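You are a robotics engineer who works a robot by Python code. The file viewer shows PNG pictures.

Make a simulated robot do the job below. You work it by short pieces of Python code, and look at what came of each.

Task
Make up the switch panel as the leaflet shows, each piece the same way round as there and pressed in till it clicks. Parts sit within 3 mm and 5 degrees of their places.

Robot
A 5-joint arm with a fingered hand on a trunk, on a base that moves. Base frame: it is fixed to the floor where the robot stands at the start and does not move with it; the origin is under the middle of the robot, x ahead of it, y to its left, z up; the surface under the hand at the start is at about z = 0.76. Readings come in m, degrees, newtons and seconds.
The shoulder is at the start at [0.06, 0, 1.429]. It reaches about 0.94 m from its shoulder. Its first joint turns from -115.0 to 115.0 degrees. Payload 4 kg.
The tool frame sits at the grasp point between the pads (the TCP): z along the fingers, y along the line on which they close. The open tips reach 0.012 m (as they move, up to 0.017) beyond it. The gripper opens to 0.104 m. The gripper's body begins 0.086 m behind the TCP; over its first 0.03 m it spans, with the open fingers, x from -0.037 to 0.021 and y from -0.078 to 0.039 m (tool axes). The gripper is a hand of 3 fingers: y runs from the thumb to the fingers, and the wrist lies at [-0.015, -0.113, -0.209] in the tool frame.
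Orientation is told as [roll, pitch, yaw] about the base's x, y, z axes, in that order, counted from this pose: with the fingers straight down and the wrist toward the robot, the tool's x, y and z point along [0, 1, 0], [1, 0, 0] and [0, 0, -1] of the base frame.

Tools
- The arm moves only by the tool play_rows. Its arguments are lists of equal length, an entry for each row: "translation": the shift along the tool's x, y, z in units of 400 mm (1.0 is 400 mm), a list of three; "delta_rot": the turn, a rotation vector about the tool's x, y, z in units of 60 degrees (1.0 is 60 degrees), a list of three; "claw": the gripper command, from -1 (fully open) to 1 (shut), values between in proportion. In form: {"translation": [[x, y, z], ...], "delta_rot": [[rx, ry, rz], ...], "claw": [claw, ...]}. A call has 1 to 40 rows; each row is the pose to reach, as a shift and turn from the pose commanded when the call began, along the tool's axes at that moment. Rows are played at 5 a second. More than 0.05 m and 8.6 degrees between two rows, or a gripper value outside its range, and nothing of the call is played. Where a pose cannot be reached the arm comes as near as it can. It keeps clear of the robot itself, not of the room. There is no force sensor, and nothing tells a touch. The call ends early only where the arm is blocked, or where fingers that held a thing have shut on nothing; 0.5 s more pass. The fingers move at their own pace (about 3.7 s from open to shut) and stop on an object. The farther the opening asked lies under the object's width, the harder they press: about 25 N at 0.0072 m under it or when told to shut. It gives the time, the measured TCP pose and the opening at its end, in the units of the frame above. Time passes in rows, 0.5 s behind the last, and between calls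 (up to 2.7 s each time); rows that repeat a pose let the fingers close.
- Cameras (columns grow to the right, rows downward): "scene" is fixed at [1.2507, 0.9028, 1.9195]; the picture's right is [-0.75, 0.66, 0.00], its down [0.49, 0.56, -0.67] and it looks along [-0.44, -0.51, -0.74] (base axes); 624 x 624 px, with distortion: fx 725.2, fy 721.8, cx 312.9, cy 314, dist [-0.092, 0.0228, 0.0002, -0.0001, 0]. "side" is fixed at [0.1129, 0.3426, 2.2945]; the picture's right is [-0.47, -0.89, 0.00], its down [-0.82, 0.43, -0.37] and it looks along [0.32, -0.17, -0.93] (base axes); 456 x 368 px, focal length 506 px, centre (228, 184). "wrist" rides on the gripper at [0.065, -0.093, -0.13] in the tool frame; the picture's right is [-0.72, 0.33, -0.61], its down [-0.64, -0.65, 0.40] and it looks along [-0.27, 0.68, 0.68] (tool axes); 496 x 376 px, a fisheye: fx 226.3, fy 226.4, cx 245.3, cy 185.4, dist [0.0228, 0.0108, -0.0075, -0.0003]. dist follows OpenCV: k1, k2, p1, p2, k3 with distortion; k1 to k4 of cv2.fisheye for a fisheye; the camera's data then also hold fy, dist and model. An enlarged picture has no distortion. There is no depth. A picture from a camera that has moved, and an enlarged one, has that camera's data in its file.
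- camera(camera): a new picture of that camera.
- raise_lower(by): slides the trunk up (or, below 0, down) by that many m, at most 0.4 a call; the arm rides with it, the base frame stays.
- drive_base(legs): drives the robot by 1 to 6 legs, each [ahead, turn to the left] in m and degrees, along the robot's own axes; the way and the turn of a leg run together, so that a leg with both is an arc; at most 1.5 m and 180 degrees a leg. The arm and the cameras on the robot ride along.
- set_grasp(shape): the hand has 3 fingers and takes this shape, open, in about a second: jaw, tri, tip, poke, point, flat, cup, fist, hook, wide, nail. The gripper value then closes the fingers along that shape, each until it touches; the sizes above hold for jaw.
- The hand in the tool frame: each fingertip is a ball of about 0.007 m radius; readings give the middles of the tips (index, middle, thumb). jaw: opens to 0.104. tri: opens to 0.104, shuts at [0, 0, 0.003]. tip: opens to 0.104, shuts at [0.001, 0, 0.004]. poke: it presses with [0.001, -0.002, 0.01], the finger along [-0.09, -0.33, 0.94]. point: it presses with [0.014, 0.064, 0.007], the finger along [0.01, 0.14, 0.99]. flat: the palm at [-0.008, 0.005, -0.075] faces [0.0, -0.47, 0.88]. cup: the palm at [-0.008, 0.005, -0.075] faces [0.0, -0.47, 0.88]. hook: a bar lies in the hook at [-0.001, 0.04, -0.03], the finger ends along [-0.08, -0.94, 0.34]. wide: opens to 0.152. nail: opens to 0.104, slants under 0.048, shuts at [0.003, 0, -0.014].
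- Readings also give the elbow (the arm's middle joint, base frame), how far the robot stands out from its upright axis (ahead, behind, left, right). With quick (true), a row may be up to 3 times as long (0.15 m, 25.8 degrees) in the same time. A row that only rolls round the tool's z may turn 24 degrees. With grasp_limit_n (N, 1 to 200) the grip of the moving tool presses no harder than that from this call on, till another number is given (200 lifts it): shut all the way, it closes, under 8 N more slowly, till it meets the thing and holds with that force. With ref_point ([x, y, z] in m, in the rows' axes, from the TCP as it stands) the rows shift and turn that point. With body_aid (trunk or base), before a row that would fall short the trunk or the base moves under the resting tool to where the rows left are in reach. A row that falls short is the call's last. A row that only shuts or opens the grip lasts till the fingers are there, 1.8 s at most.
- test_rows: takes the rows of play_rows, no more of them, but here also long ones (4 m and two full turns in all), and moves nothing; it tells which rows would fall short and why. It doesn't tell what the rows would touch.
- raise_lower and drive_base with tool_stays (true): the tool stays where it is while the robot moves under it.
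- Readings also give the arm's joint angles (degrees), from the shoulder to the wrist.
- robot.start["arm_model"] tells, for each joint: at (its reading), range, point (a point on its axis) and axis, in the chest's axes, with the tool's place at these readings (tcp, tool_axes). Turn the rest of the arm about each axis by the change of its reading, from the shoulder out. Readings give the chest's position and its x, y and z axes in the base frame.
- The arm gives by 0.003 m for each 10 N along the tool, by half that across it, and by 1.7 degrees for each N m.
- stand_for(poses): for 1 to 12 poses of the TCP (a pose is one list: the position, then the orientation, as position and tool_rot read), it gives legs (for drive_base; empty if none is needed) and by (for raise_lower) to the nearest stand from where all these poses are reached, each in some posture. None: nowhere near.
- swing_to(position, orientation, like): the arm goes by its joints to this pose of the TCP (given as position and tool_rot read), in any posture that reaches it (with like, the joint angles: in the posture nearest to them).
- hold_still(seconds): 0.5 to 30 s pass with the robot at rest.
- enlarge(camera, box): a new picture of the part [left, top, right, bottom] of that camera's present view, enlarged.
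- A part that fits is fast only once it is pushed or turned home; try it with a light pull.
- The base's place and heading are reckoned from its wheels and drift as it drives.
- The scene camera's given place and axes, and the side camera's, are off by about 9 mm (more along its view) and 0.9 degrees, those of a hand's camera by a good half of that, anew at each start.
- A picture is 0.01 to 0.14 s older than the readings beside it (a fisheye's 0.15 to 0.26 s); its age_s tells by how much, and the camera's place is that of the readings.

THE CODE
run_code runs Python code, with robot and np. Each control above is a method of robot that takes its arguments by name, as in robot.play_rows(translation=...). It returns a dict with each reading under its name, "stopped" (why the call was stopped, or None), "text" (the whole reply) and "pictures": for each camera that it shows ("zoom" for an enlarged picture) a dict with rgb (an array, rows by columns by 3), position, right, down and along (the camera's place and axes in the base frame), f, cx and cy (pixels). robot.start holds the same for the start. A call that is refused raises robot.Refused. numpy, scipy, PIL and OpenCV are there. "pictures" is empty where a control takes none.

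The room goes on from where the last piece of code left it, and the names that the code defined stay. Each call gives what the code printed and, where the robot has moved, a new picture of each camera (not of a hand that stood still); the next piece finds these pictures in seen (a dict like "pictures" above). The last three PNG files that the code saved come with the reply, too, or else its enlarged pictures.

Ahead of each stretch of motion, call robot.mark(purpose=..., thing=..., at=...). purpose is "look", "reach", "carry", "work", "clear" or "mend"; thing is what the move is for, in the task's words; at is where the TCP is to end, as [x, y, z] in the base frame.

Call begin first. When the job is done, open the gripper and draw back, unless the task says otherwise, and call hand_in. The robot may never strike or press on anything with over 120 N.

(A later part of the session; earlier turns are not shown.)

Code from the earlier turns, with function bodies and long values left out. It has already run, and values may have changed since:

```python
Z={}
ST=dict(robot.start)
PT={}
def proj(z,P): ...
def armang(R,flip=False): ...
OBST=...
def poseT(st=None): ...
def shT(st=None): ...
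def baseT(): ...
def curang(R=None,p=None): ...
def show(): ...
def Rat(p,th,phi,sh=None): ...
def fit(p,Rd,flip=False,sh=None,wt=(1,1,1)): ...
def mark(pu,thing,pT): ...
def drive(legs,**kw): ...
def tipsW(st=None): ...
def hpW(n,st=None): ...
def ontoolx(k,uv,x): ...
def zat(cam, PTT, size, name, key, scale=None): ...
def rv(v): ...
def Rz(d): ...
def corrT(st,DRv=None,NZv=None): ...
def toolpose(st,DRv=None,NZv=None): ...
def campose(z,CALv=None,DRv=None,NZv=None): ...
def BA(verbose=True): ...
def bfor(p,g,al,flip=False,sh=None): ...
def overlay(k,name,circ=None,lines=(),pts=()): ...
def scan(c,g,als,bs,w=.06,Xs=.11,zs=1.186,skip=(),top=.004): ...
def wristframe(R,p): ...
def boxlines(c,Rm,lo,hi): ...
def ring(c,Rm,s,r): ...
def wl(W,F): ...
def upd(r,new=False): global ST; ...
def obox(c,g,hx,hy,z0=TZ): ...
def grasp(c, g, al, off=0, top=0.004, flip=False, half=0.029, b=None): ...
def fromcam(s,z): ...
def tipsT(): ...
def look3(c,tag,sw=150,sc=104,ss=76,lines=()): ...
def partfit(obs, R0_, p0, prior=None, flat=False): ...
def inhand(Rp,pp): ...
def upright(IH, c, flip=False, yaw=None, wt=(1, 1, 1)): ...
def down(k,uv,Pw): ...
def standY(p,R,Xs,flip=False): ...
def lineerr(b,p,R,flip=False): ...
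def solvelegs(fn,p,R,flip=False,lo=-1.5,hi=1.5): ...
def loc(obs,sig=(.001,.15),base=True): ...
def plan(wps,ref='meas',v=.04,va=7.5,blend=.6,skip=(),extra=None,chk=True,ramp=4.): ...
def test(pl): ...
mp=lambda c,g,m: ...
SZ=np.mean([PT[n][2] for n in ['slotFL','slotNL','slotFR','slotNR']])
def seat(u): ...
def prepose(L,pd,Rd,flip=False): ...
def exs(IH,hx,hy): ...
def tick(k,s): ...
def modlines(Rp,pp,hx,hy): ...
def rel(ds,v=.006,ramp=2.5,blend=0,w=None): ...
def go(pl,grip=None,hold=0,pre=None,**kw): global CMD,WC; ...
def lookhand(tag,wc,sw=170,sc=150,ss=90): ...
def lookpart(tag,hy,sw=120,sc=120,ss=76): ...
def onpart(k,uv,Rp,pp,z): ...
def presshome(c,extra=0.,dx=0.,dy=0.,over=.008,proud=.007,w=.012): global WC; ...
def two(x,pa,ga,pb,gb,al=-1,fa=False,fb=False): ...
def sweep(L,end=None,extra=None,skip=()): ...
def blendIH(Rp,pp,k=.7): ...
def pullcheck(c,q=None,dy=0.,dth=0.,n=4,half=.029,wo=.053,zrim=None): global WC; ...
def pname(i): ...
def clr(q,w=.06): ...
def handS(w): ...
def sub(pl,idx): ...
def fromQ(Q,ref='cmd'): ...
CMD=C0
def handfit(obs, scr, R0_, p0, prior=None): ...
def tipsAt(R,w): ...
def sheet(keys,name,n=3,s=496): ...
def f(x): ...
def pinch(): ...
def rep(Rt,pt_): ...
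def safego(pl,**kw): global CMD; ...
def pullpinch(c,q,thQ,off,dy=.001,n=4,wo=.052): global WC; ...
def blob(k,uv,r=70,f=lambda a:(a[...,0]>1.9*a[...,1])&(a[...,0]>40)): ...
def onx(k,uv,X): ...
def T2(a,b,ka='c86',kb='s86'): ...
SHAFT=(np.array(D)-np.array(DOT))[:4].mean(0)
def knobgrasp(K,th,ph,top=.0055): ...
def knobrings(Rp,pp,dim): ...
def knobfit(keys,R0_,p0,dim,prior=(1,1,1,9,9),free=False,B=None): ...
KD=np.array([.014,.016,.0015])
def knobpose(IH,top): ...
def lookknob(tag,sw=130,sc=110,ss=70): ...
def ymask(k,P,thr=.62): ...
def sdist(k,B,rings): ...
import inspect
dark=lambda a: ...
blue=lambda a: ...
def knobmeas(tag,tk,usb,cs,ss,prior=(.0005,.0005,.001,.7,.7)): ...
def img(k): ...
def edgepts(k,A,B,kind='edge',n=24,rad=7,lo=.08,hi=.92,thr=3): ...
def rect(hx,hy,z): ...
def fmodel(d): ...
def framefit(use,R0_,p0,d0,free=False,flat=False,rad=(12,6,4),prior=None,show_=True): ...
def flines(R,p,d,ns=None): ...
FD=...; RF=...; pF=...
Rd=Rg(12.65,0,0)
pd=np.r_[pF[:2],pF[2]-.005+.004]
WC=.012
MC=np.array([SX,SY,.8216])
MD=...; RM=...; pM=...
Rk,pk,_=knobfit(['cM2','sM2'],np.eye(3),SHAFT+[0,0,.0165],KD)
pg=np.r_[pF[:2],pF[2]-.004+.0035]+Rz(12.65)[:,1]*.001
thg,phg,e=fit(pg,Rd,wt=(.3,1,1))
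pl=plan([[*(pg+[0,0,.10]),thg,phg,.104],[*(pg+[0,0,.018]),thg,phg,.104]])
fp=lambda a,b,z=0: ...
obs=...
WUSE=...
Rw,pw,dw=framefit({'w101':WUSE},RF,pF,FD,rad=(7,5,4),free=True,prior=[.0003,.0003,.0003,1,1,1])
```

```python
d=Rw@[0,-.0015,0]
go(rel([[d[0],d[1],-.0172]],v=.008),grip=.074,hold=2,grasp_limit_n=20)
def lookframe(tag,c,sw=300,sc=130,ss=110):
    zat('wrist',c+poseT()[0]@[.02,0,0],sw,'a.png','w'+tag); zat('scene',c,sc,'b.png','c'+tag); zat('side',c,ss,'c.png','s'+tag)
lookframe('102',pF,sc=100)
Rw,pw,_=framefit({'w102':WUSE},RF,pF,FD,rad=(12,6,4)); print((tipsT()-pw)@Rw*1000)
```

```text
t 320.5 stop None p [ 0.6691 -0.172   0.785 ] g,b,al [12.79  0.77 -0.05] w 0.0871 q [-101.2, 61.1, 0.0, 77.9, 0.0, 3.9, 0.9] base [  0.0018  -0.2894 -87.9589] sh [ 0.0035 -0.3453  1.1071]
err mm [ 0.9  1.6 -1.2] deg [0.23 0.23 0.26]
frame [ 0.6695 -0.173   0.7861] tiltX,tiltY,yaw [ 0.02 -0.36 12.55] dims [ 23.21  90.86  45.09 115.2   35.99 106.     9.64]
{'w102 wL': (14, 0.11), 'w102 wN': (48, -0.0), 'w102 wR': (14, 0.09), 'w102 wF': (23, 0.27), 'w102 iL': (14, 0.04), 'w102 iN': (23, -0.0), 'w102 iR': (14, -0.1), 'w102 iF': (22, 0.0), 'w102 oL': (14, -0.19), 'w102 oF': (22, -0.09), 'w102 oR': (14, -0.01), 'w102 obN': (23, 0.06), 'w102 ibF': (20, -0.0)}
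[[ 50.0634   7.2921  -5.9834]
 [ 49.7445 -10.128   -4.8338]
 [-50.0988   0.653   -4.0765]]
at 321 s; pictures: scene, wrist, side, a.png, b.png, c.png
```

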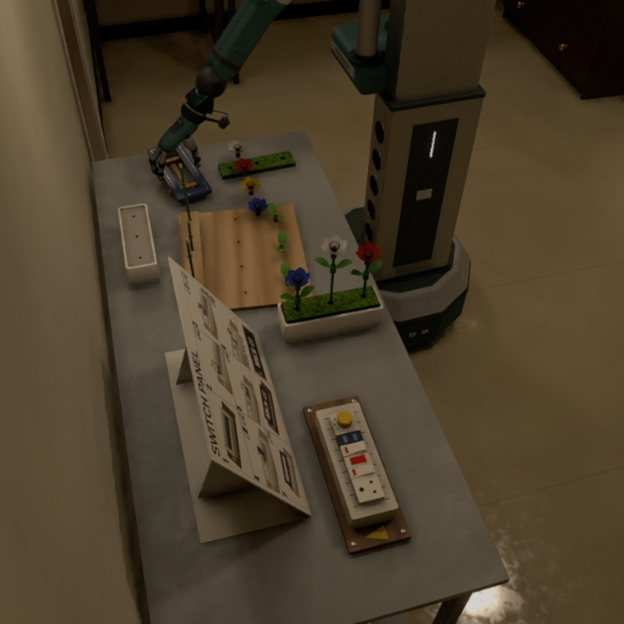

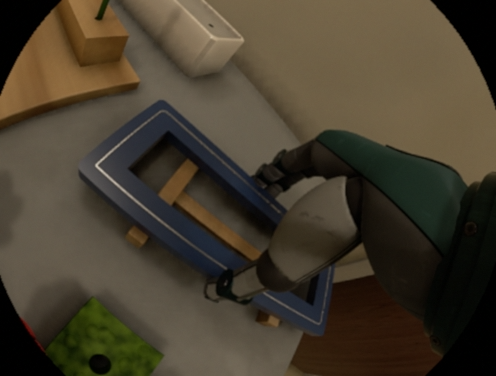

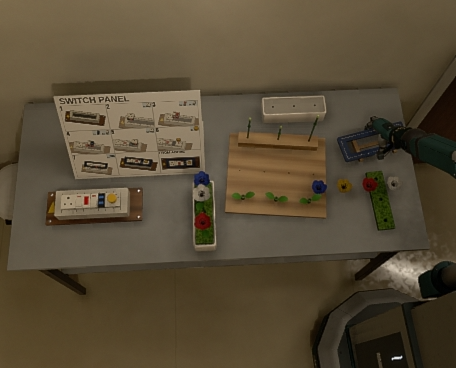

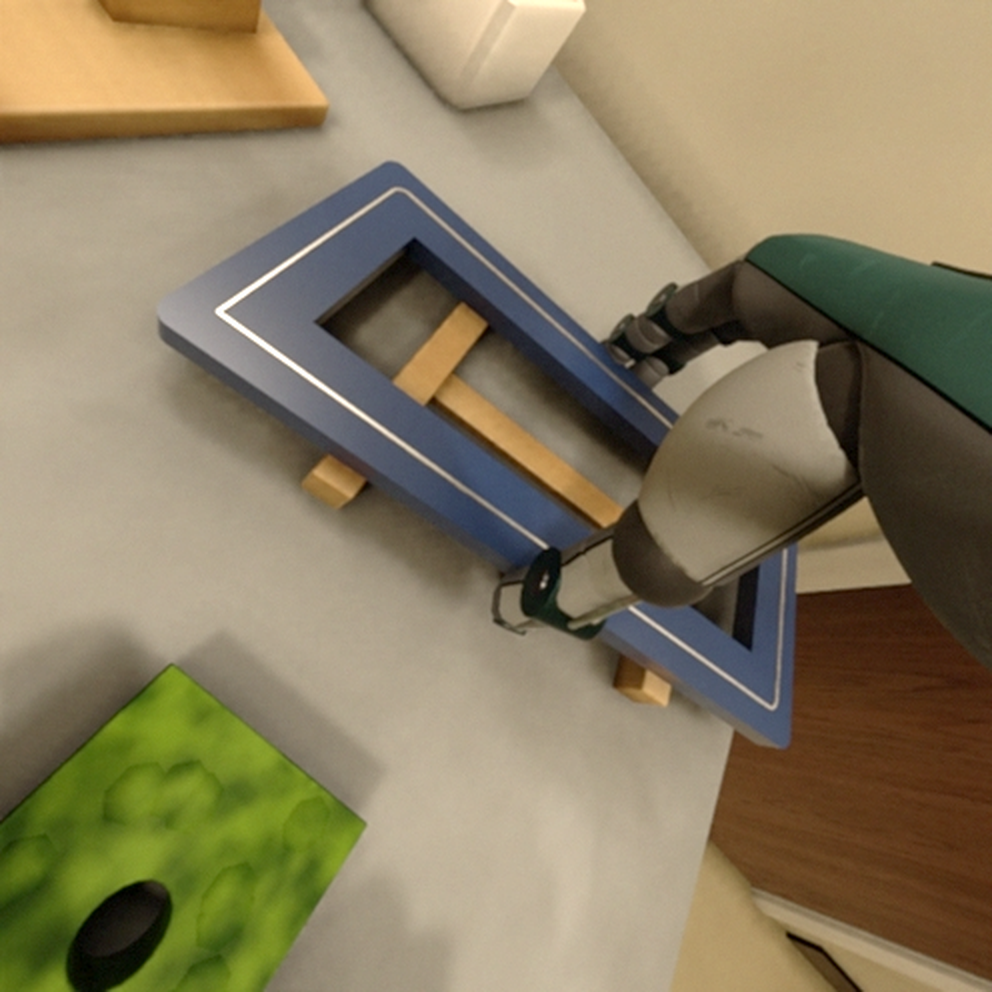

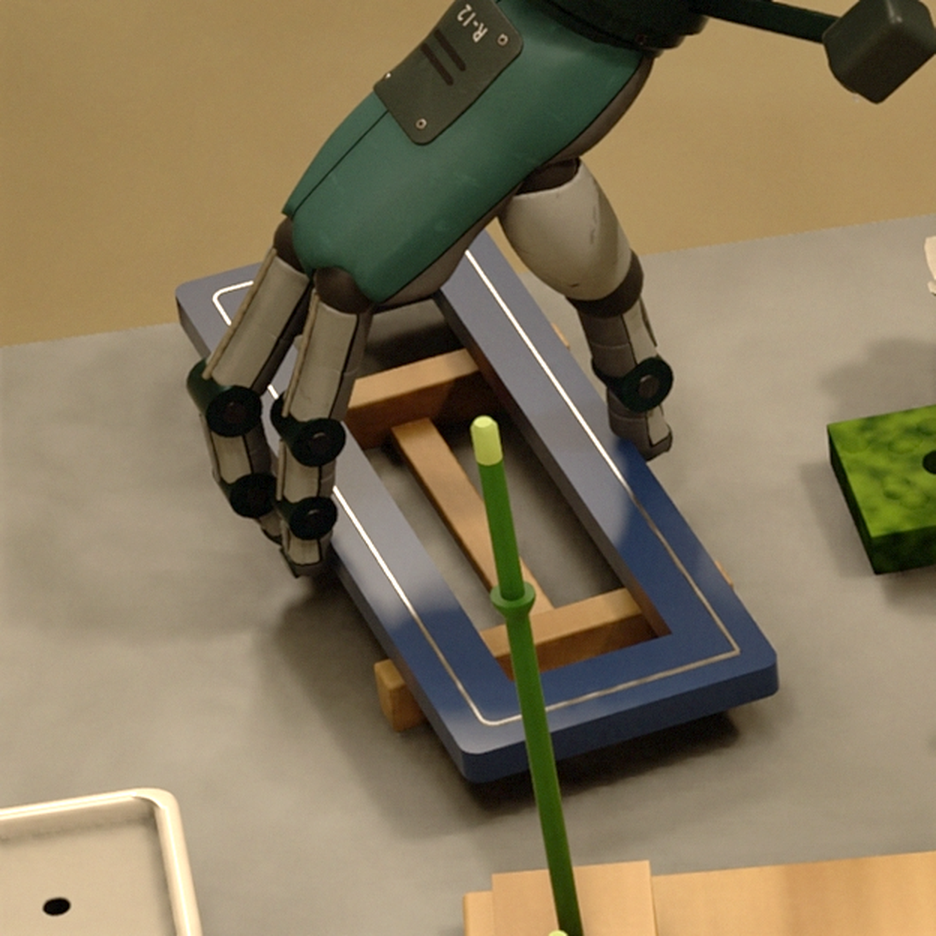

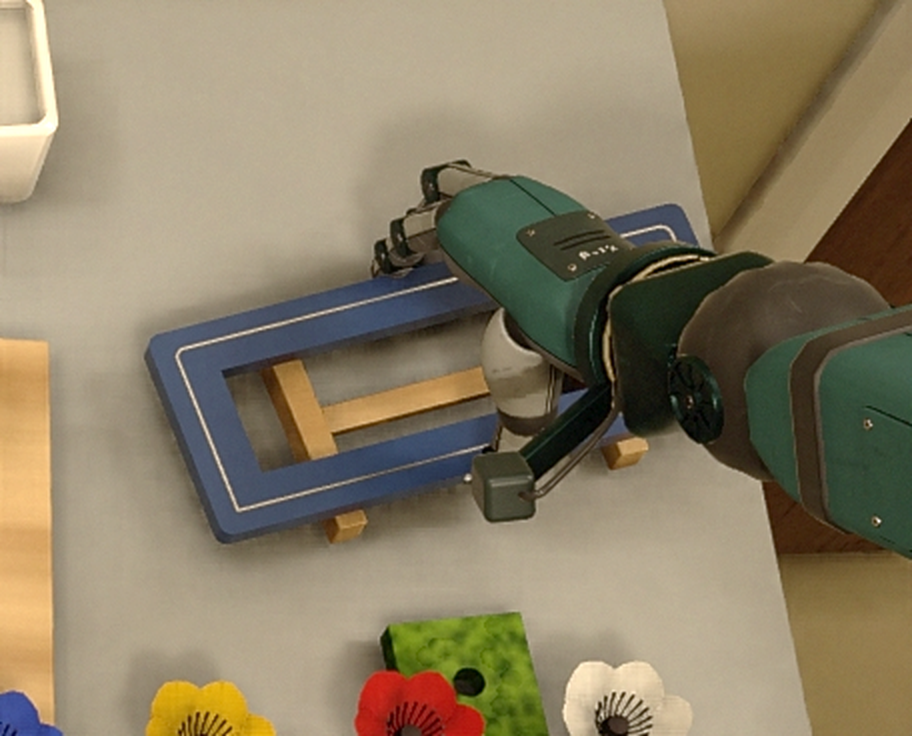

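```python
IH=inhand(Rw,pw)
def fex(IH): return np.array([[*(IH[1]+IH[0]@[a*.045,b*.115,-.005]),.006] for a in(-1,0,1) for b in np.linspace(-1,1,9)])
FT=np.array([pM[0],pM[1],SZ+.0099]); Rpl=IH[0].T; ppl=FT-Rpl@IH[1]
Lp=solvelegs(lambda x:[[x,0]],ppl,Rpl)
pp_,th_,ph_=prepose(Lp,ppl,Rpl); print(pp_,th_,ph_)
stand_obst=OBST.pop('frame')
_,th0,ph0=curang(*CMD)
pl=plan([[*(CMD[1]+[0,0,.11]),th0,ph0,WC],[pp_[0],pp_[1],1.06,th_,ph_,WC]],ref='cmd',extra=fex(IH),v=.032)
ok=test(pl) and sweep(Lp,pl['end'],fex(IH))>35
if ok:
    mark('carry','frame',ppl)
    go(pl)
    R,p=poseT(); zat('wrist',p+R@[.02,0,0],300,'a.png','w103')
    Rw,pw,_=framefit({'w103':WUSE},R@IH[0],p+R@IH[1],FD,rad=(14,6,4)); print((tipsT()-pw)@Rw*1000)
    overlay('w103','a.png',None,flines(Rw,pw,FD,('i','o')))
```

```text
legs [[-1.0654, 0.0]] 
 [[ -0.0362   0.7753 -87.9589]] r 0.4159997736498033 psi 1.3530300097724528
[ 0.5318 -0.321   0.8184] 36.61205232252839 1.3944212005632737
15 rows; clearance [((28, 0), 'table'), ((39, 0), 'board'), ((42, 0), 'grass'), ((48, 1), 'rack')]
sweep [(55, 'flW'), (102, 'flR'), (124, 'flB')]
t 323.9 stop None p [ 0.5328 -0.319   1.0582] g,b,al [-0.46  1.46 -0.32] w 0.087 q [-88.9, 11.0, 0.0, 112.4, 0.0, 19.9, 2.1] base [  0.0018  -0.2894 -87.9589] sh [ 0.0035 -0.3453  1.1071]
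err mm [ 1.   2.  -1.8] deg [ 0.62 -0.08 -0.26]
frame [ 0.5326 -0.3201  1.0591] tiltX,tiltY,yaw [ 0.52 -0.26 -0.3 ] dims [ 23.21  90.86  45.09 115.2   35.99 106.     9.64]
{'w103 wL': (14, 0.16), 'w103 wN': (48, -0.06), 'w103 wR': (14, 0.18), 'w103 wF': (23, 0.1), 'w103 iL': (2, -0.11), 'w103 iN': (23, 0.19), 'w103 iR': (14, -0.13), 'w103 iF': (22, -0.09), 'w103 oL': (14, -0.15), 'w103 oF': (22, -0.09), 'w103 oR': (14, -0.02), 'w103 obN': (24, 0.06), 'w103 ibF': (23, 0.1)}
[[ 49.178    6.0842  -5.8606]
 [ 50.0408 -10.439   -4.7375]
 [-49.7199   1.0547  -3.6429]]
at 324 s; pictures: scene, wrist, side, a.png
```

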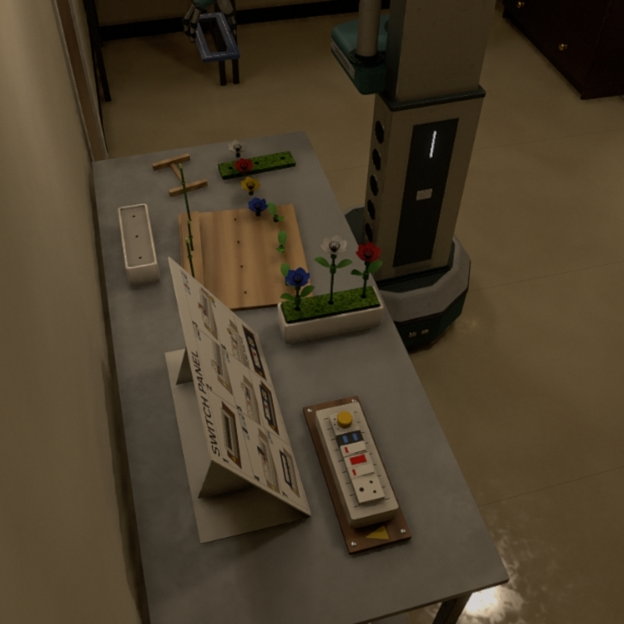

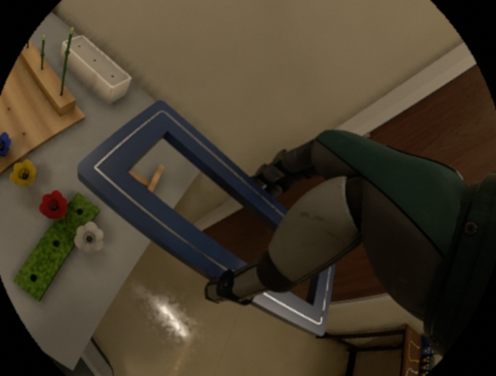

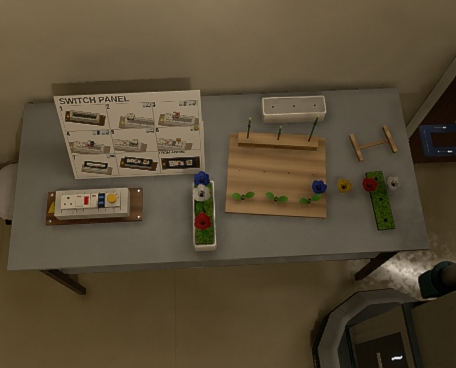

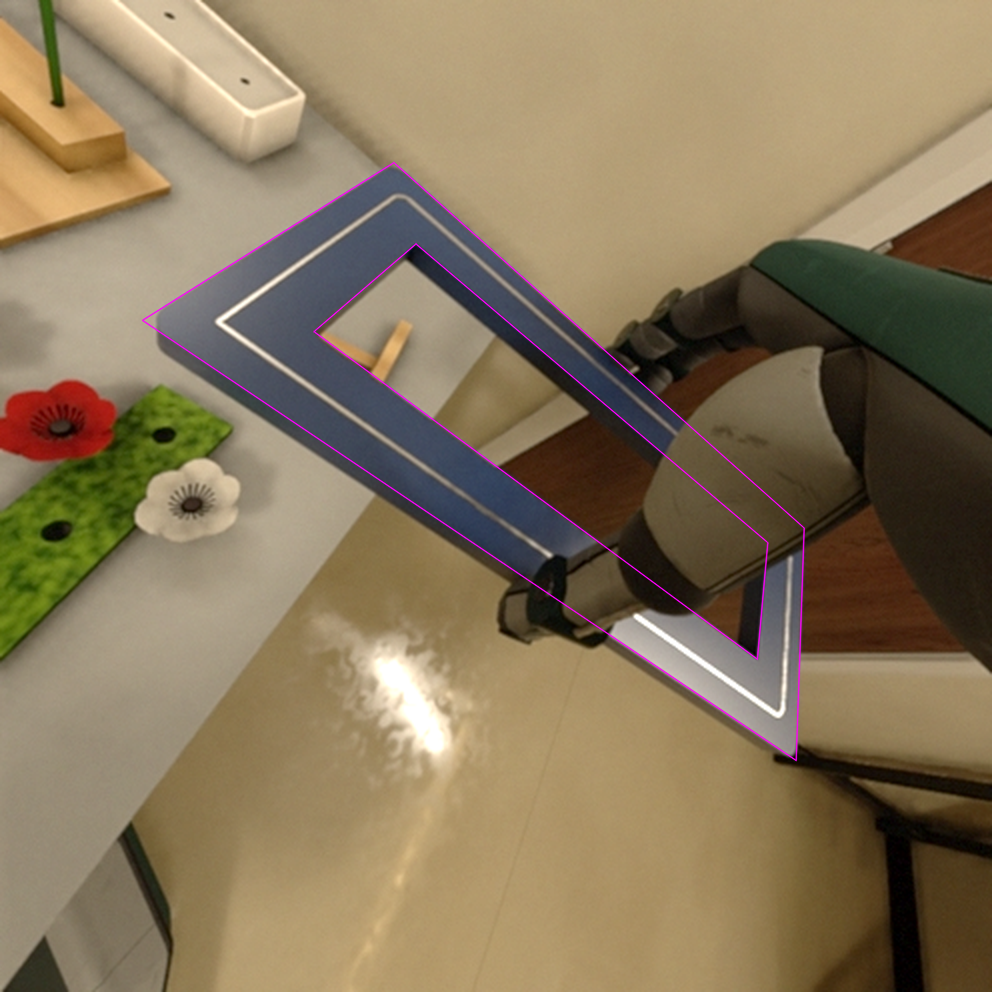

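```python
IH=inhand(Rw,pw)
drive([[-.93,0]])
lookhand('104',MC,sw=170,sc=190,ss=130)
print([(n,proj('w104',PT[n]).round()) for n in ('screwFL','screwNL','screwFR','screwNR')])
```

```text
t 328.5 stop None p [0.4966 0.564  1.0599] g,b,al [-1.56  1.17 -0.24] w 0.0855 q [-88.9, 11.0, 0.0, 112.4, 0.0, 19.9, 2.0] base [ -0.0326   0.6038 -88.7589] sh [-0.0342  0.5471  1.1072]
c [[414.0, 381.0], [495.0, 325.0], [393.0, 330.0], [472.0, 274.0], [786.0, 435.0]]
s [[427.0, 262.0], [416.0, 306.0], [499.0, 260.0], [489.0, 303.0], [189.0, 496.0]]
[('screwFL', array([309., 109.])), ('screwNL', array([151., 178.])), ('screwFR', array([607., 293.])), ('screwNR', array([542., 379.]))]
at 328 s; pictures: scene, wrist, side, a.png, b.png, c.png
```

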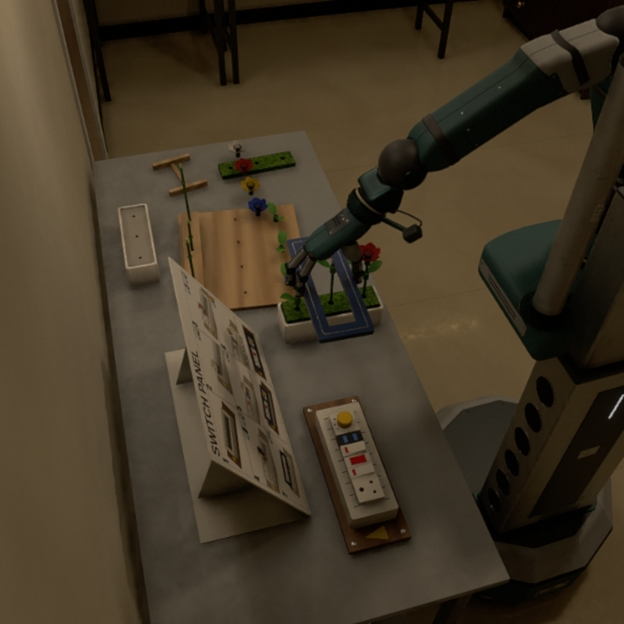

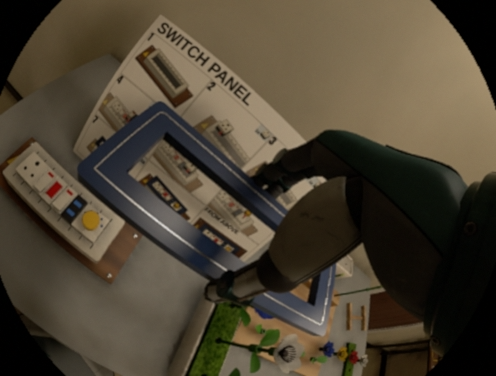

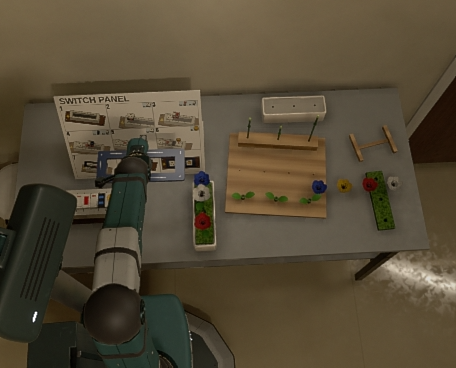

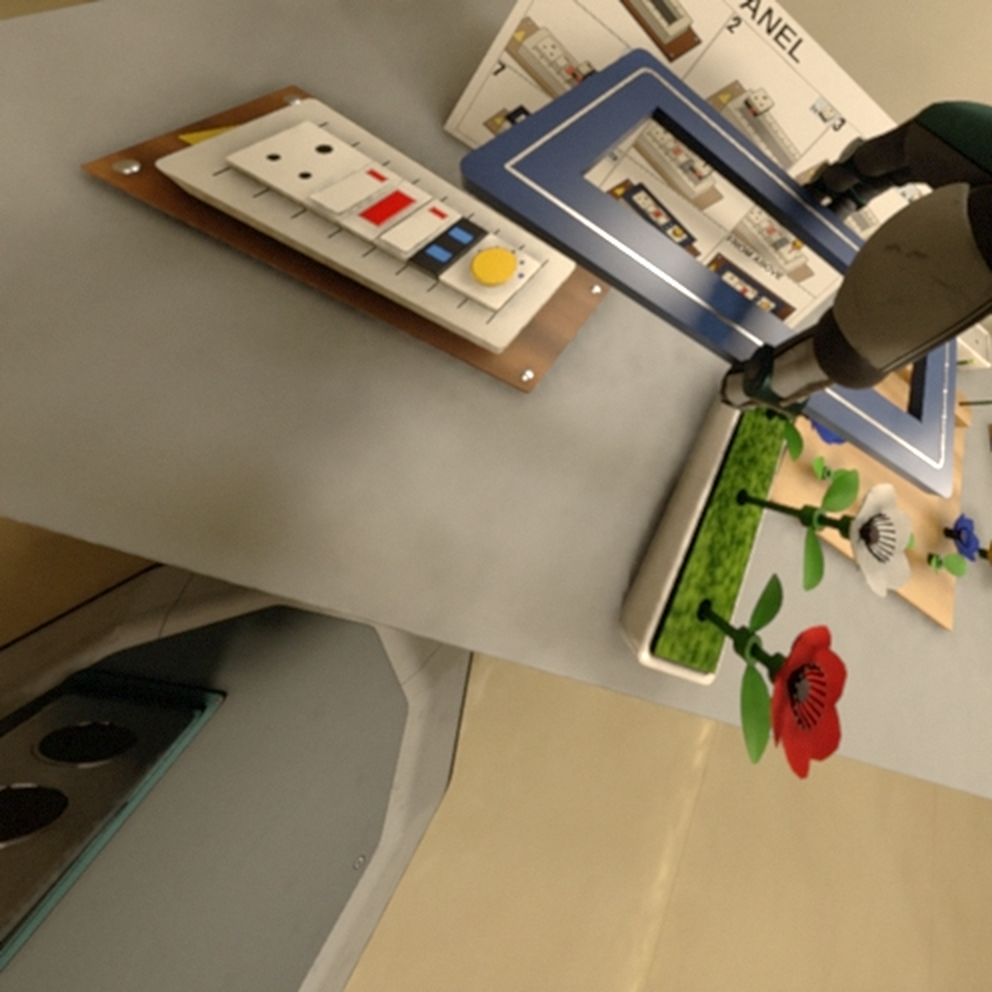

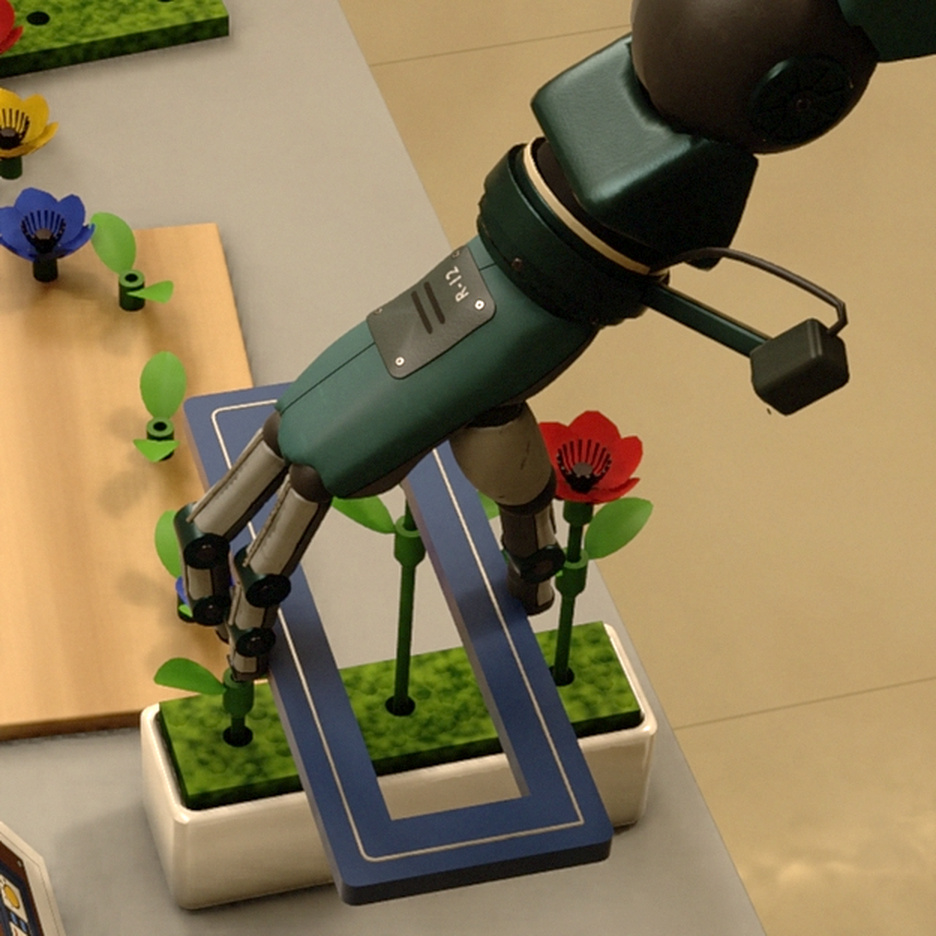

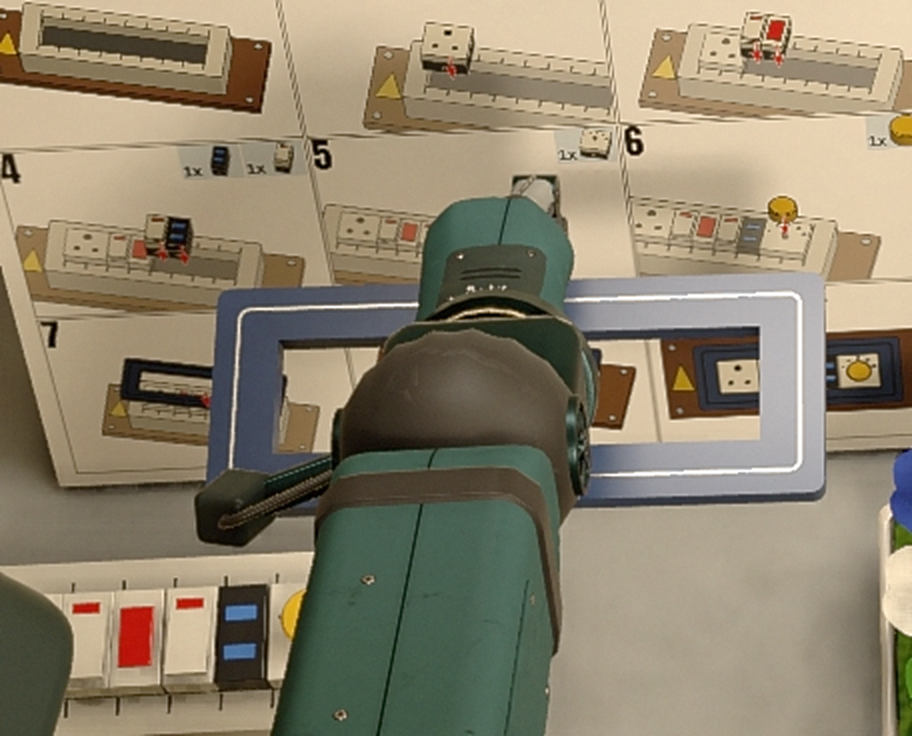

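```python
obs=[('w104',(127,167),'screwNL'),('w104',(596,289),'screwFR'),('w104',(528,376),'screwNR'),
('w104',blob('w104',(438,253),f=blue),seat(5.5)+[-.009,.001,.0007]),('w104',blob('w104',(461,235),f=blue),seat(5.5)+[.009,.001,.0007]),
('c104',(400,361),'sc1'),('c104',(479,305),'sc2'),('c104',(378,310),'sc3'),('c104',(457,255),'sc4'),('s104',(459,256),'sc1'),('s104',(531,254),'sc3')]
loc(obs,sig=(.0015,.25))
R,p=poseT(); zat('wrist',p+R@[.02,0,0],300,None,'w104f')
Rw,pw,_=framefit({'w104f':WUSE},R@IH[0],p+R@IH[1],FD,rad=(14,6,4)); print((tipsT()-pw)@Rw*1000)
Rf,pf,df=framefit({'c104':'wL wN:.05:.9 wF:.5:.95 wR:.65:.9 iL iN:.05:.9 iF:.5:.95 oL oN:.05:.45 oF:.6:.95 obL','s104':'wL wR wF:.05:.35 wF:.72:.95 wN:.68:.95 iL iR iF:.05:.35 iN:.68:.95 oL oR'},Rw,pw,FD,rad=(10,6,4))
overlay('c104','a.png',None,flines(Rf,pf,FD,('i','o'))); overlay('s104','b.png',None,flines(Rf,pf,FD,('i','o')))
print('q',ST['joint angles'],'curang',curang(R,p),'Rat',Rat(p,*curang(R,p)[1:])[1],armang(R))
for I in (inhand(Rw,pw),inhand(Rf,pf)):
    Rpl=I[0].T; ppl=FT-Rpl@I[1]; solvelegs(lambda x:[[x,0]],ppl,Rpl)
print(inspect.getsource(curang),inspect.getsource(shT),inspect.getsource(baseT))
```

```text
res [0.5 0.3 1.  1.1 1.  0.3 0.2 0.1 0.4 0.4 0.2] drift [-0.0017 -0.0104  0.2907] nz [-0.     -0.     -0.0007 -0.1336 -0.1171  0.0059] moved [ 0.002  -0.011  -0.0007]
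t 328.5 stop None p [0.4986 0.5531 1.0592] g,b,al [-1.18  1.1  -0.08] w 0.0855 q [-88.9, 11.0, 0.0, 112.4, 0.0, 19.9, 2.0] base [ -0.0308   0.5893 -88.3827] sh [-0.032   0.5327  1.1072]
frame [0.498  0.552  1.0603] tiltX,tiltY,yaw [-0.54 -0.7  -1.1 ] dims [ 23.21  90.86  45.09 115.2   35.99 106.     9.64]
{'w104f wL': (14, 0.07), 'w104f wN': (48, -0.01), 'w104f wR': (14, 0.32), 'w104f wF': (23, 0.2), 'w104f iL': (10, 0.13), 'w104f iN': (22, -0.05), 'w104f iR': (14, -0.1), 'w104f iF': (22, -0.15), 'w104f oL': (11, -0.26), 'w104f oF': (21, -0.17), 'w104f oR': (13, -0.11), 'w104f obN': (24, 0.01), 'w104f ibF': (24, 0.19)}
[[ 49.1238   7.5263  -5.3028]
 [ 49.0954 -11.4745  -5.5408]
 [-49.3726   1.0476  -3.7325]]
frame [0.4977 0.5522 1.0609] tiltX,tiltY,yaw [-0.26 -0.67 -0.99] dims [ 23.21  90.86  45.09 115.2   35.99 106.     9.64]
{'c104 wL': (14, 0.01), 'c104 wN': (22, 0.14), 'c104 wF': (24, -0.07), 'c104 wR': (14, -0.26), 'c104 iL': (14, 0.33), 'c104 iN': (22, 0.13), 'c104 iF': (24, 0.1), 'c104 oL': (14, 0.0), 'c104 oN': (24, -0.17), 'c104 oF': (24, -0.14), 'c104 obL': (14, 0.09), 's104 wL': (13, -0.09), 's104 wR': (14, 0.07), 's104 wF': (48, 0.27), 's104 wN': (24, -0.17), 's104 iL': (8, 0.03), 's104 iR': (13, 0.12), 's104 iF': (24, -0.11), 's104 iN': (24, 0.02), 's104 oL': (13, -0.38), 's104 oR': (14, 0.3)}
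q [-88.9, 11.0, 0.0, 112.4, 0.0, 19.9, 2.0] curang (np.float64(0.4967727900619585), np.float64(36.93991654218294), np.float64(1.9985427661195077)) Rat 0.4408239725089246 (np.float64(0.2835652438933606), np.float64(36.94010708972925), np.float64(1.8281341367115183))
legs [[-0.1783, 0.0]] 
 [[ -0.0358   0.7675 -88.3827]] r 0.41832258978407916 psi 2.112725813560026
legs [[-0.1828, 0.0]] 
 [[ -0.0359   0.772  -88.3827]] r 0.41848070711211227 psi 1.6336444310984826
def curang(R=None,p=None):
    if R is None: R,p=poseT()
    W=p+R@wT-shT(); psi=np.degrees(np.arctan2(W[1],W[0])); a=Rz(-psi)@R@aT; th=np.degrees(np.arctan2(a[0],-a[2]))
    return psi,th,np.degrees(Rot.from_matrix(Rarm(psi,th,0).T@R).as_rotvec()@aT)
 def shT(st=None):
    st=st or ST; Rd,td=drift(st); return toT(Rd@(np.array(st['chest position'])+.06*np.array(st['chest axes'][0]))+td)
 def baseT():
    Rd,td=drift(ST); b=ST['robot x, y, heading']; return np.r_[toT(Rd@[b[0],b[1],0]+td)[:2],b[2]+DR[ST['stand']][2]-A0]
at 328 s; pictures: a.png, b.png
```

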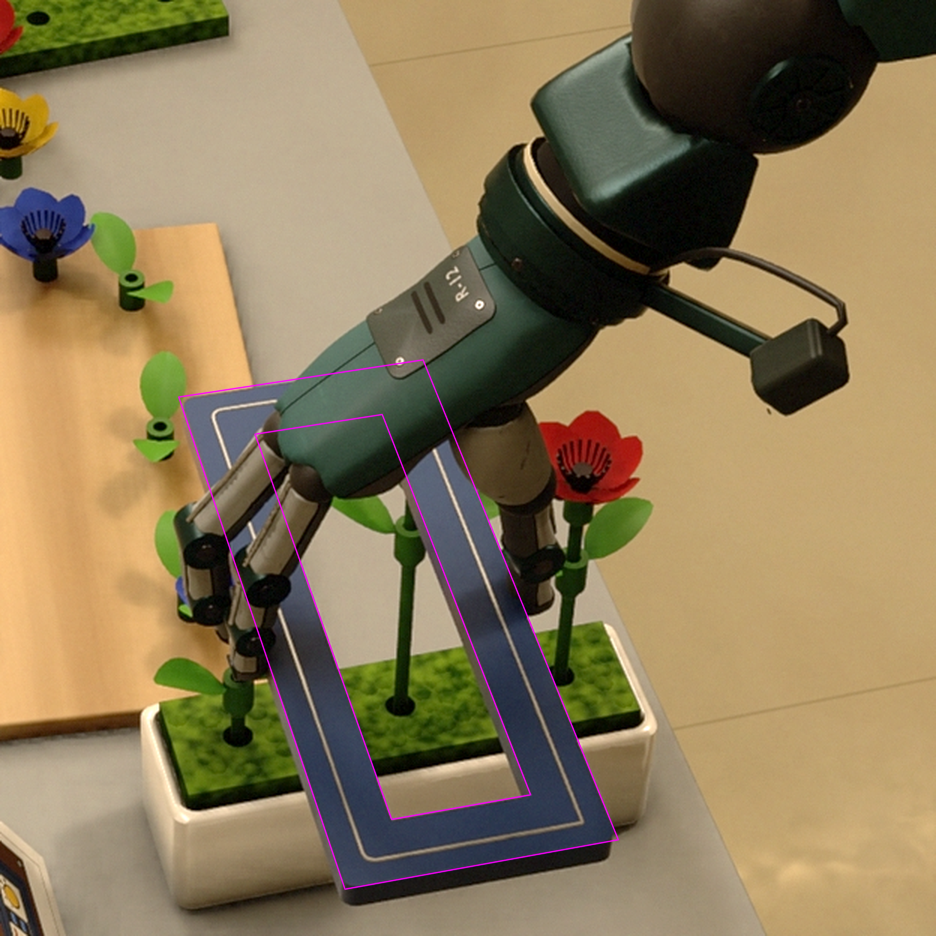

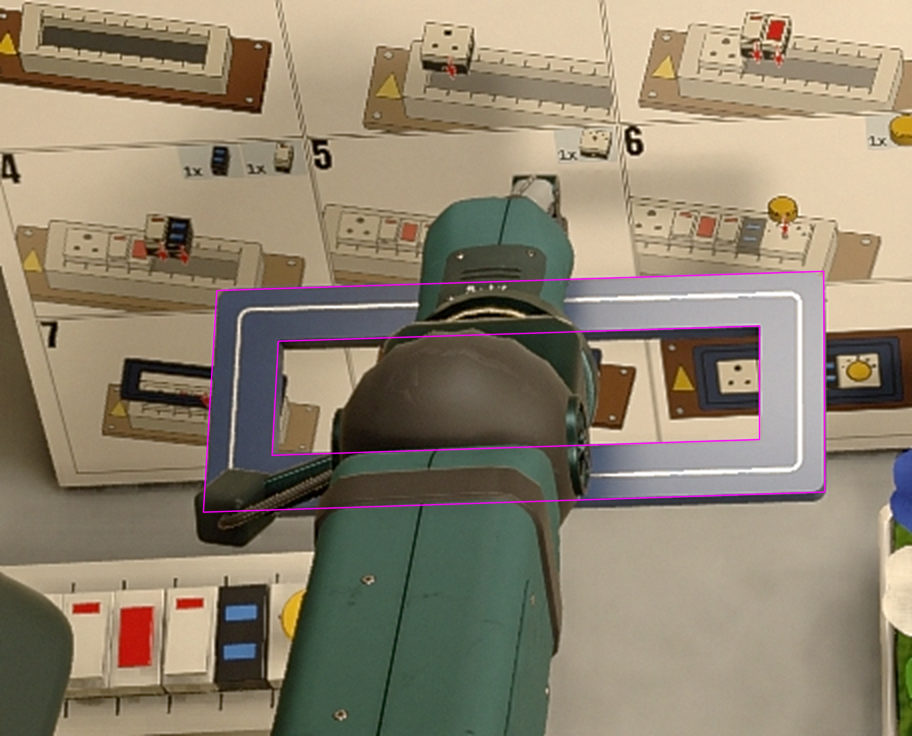

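```python
IH=inhand(Rf,pf)
drive([[-.185,0]])
R,p=poseT(); c=p+R@IH[1]
lookhand('105',MC,sw=170,sc=200,ss=140)
print([(n,proj('w105',PT[n]).round()) for n in ('screwFL','screwNL','screwFR','screwNR')])
```

```text
t 330.4 stop None p [0.4939 0.7335 1.0591] g,b,al [-1.08  1.26 -0.3 ] w 0.0843 q [-88.9, 11.0, 0.0, 112.4, 0.0, 19.9, 2.0] base [ -0.0381   0.7735 -88.3827] sh [-0.038   0.7124  1.1066]
c [[417.0, 389.0], [504.0, 333.0], [392.0, 330.0], [476.0, 274.0], [818.0, 461.0]]
s [[375.0, 270.0], [355.0, 312.0], [442.0, 268.0], [423.0, 309.0], [133.0, 491.0]]
[('screwFL', array([410., 112.])), ('screwNL', array([210., 288.])), ('screwFR', array([903., 423.])), ('screwNR', array([824., 613.]))]
at 330 s; pictures: scene, wrist, side, a.png, b.png, c.png
```

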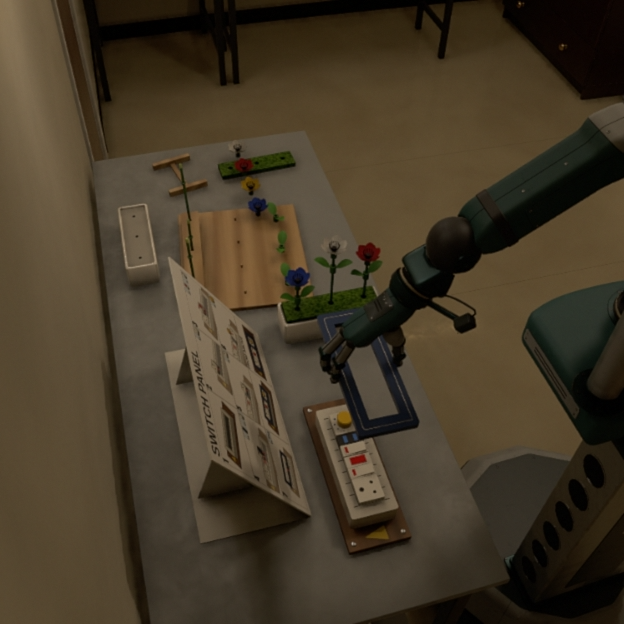

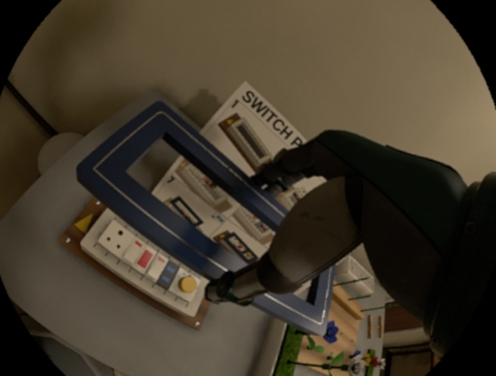

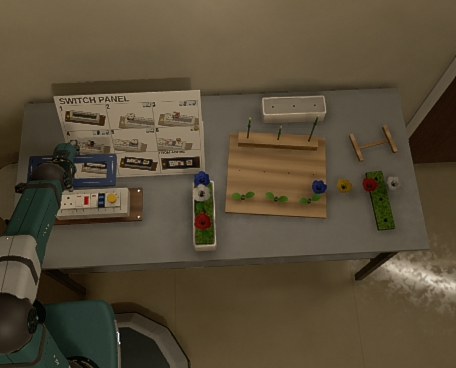

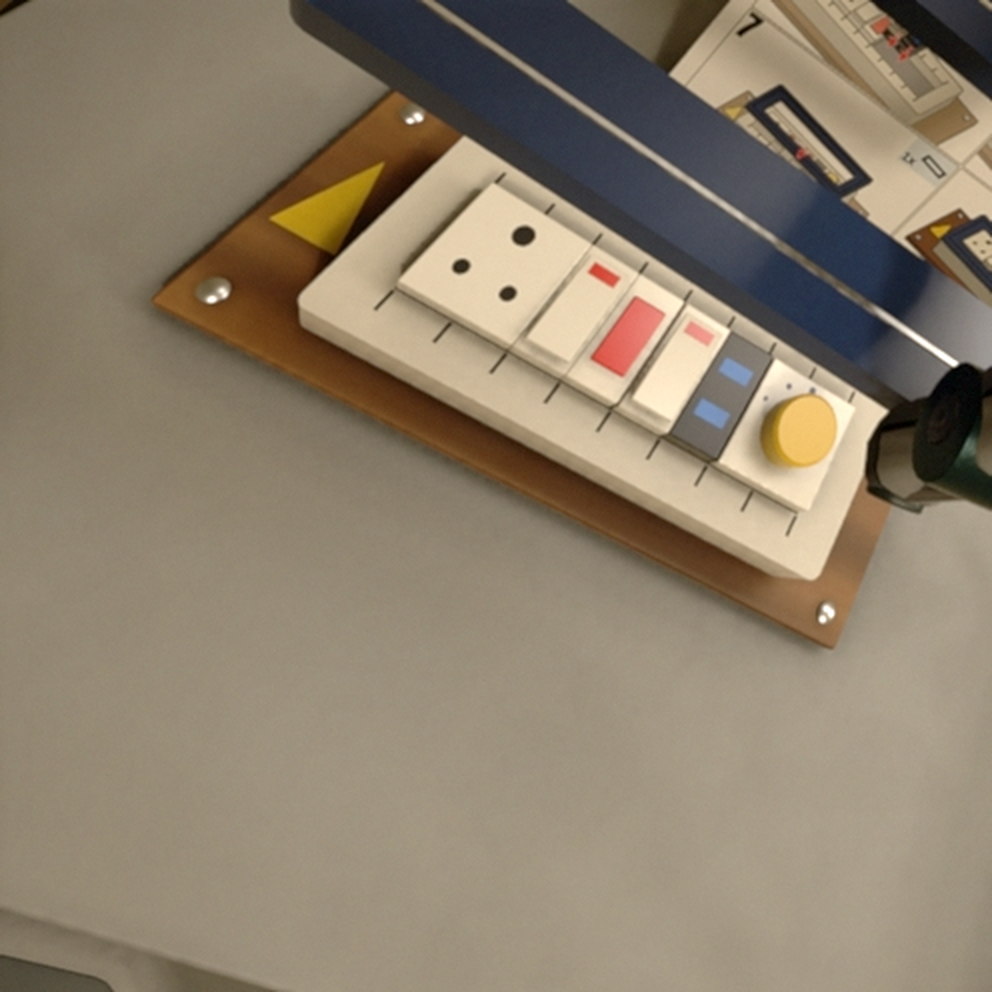

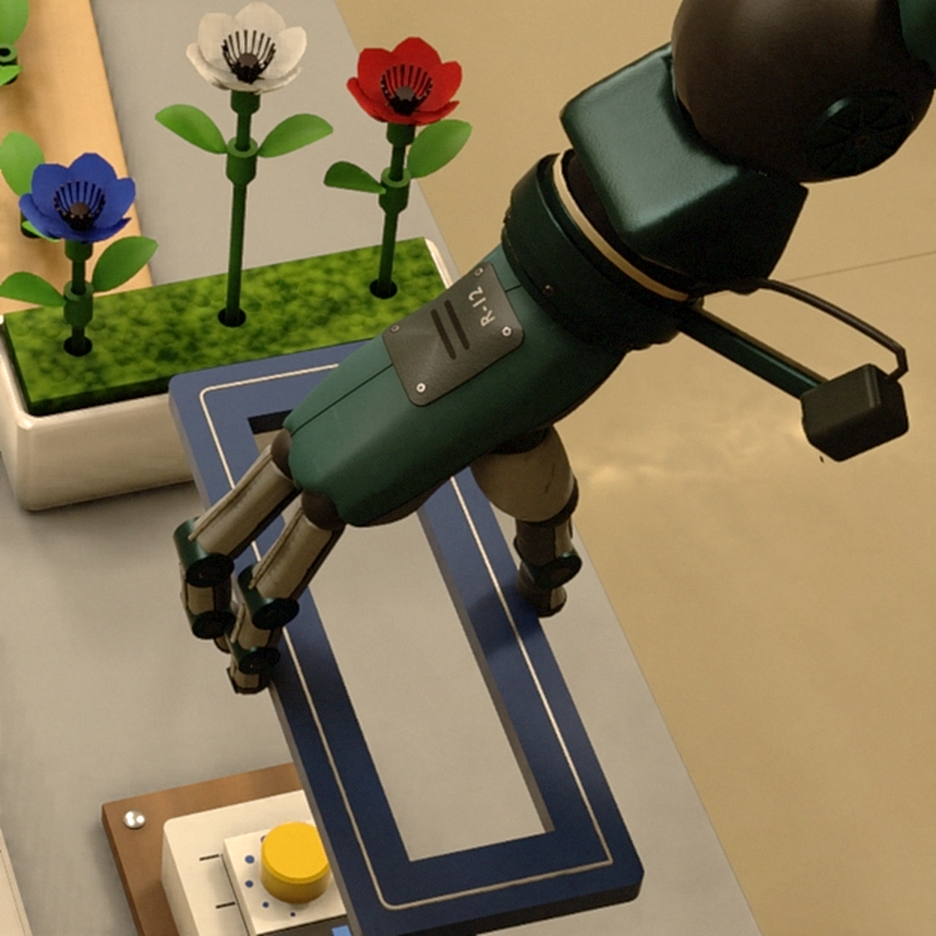

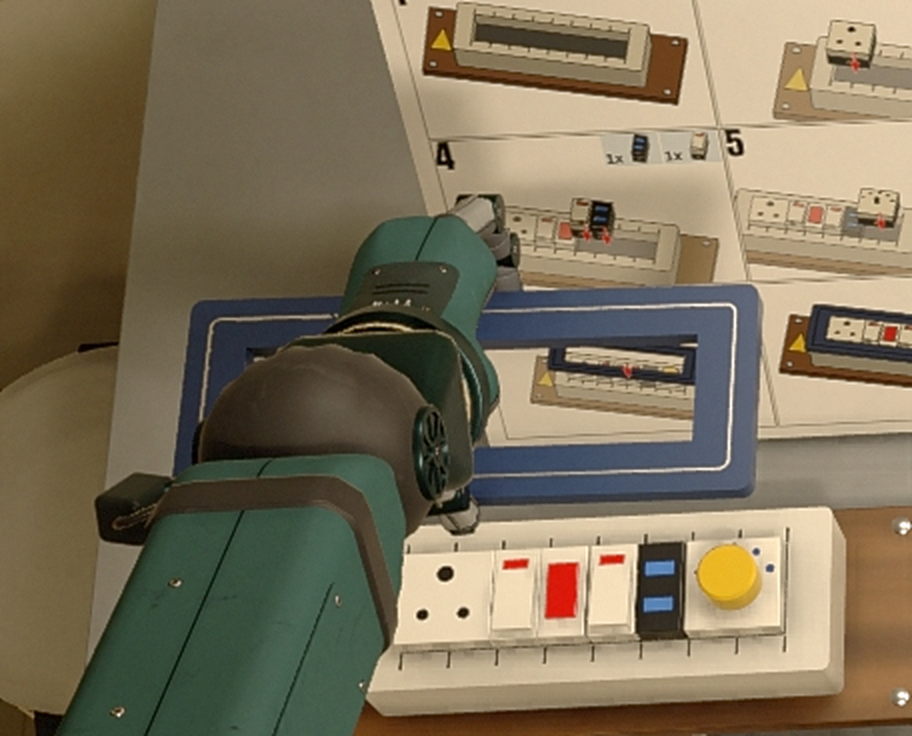

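```python
obs=[('w105',(213,291),'screwNL'),('w105',(413,115),'screwFL'),('w105',(826,613),'screwNR'),
('w105',blob('w105',(711,414),f=blue),seat(5.5)+[-.009,.001,.0007]),('w105',blob('w105',(736,373),f=blue),seat(5.5)+[.009,.001,.0007]),
('c105',(421,387),'sc1'),('c105',(507,331),'sc2'),('c105',(395,328),'sc3'),('c105',(479,271),'sc4'),('s105',(376,271),'sc1'),('s105',(443,269),'sc3')]
loc(obs,sig=(.0015,.25))
R,p=poseT(); zat('wrist',p+R@[.02,0,0],300,None,'w105f')
Rw,pw,_=framefit({'w105f':WUSE},R@IH[0],p+R@IH[1],FD,rad=(14,6,4)); print((tipsT()-pw)@Rw*1000, ST['fingertips'])
Rf,pf,df=framefit({'c105':'wL wN:.05:.65 wF:.5:.95 wR:.3:.9 iL iN:.05:.65 iF:.5:.95 oL oN:.05:.45 oF:.6:.95 obL','s105':'wR wF:.05:.42 wF:.8:.95 wN:.58:.95 iR iF:.05:.42 iN:.58:.95 oR'},Rw,pw,FD,rad=(10,6,4))
zat('wrist',p+R@[0,.048,0],70,'a.png','w105i'); zat('scene',p+R@[0,.048,0],50,'b.png','c105i'); zat('side',p,70,'c.png','s105i')
for I in (inhand(Rw,pw),inhand(Rf,pf)):
    print(upright(I,FT,yaw=0,wt=(.05,1,1)))
```

```text
res [0.2 0.5 0.1 0.3 0.3 0.3 0.3 0.3 0.1 0.5 0.4] drift [-0.0027 -0.0087  0.1717] nz [-0.      0.      0.0006  0.1251 -0.1662 -0.0011] moved [-0.0007  0.0001  0.0006]
t 330.4 stop None p [0.4932 0.7336 1.0597] g,b,al [-1.2   1.44 -0.21] w 0.0843 q [-88.9, 11.0, 0.0, 112.4, 0.0, 19.9, 2.0] base [ -0.0388   0.7747 -88.5016] sh [-0.0388  0.7135  1.1066]
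frame [0.4926 0.7329 1.0607] tiltX,tiltY,yaw [-0.14 -0.61 -0.86] dims [ 23.21  90.86  45.09 115.2   35.99 106.     9.64]
{'w105f wL': (14, 0.06), 'w105f wN': (48, -0.07), 'w105f wR': (14, 0.28), 'w105f wF': (24, 0.24), 'w105f iL': (13, 0.12), 'w105f iN': (19, 0.19), 'w105f iR': (14, -0.11), 'w105f iF': (22, -0.08), 'w105f oL': (14, -0.18), 'w105f oF': (22, -0.2), 'w105f oR': (14, -0.17), 'w105f obN': (23, 0.01), 'w105f ibF': (24, 0.09)}
[[ 49.2008   6.8835  -5.2692]
 [ 49.6756 -11.3936  -6.4791]
 [-49.3231   0.8568  -3.6335]] [[0.0064, 0.0486, 0.0037], [-0.0119, 0.0492, 0.0044], [-0.0002, -0.0499, 0.0033]]
frame [0.4923 0.7324 1.0611] tiltX,tiltY,yaw [ 0.26 -0.7  -0.79] dims [ 23.21  90.86  45.09 115.2   35.99 106.     9.64]
{'c105 wL': (14, 0.11), 'c105 wN': (24, 0.13), 'c105 wF': (24, -0.08), 'c105 wR': (14, -0.0), 'c105 iL': (14, 0.45), 'c105 iN': (24, 0.12), 'c105 iF': (24, 0.22), 'c105 oL': (11, -0.0), 'c105 oN': (24, -0.12), 'c105 oF': (24, -0.15), 'c105 obL': (7, -0.02), 's105 wR': (14, 0.14), 's105 wF': (48, 0.07), 's105 wN': (24, -0.3), 's105 iR': (14, 0.25), 's105 iF': (24, -0.03), 's105 iN': (24, 0.1), 's105 oR': (1, 1.27)}
psi 1.4 th 36.2 phi 2.2 part tiltX,tiltY,yaw [-0.25 -0.   -0.  ]
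(array([0.4946, 0.7434, 0.8184]), np.float64(36.20054747905088), np.float64(2.2353876774763792))
psi 1.5 th 36.1 phi 2.4 part tiltX,tiltY,yaw [0.23 0.   0.  ]
(array([0.4949, 0.7439, 0.8181]), np.float64(36.119584005016925), np.float64(2.370602076420163))
at 330 s; pictures: a.png, b.png, c.png
```

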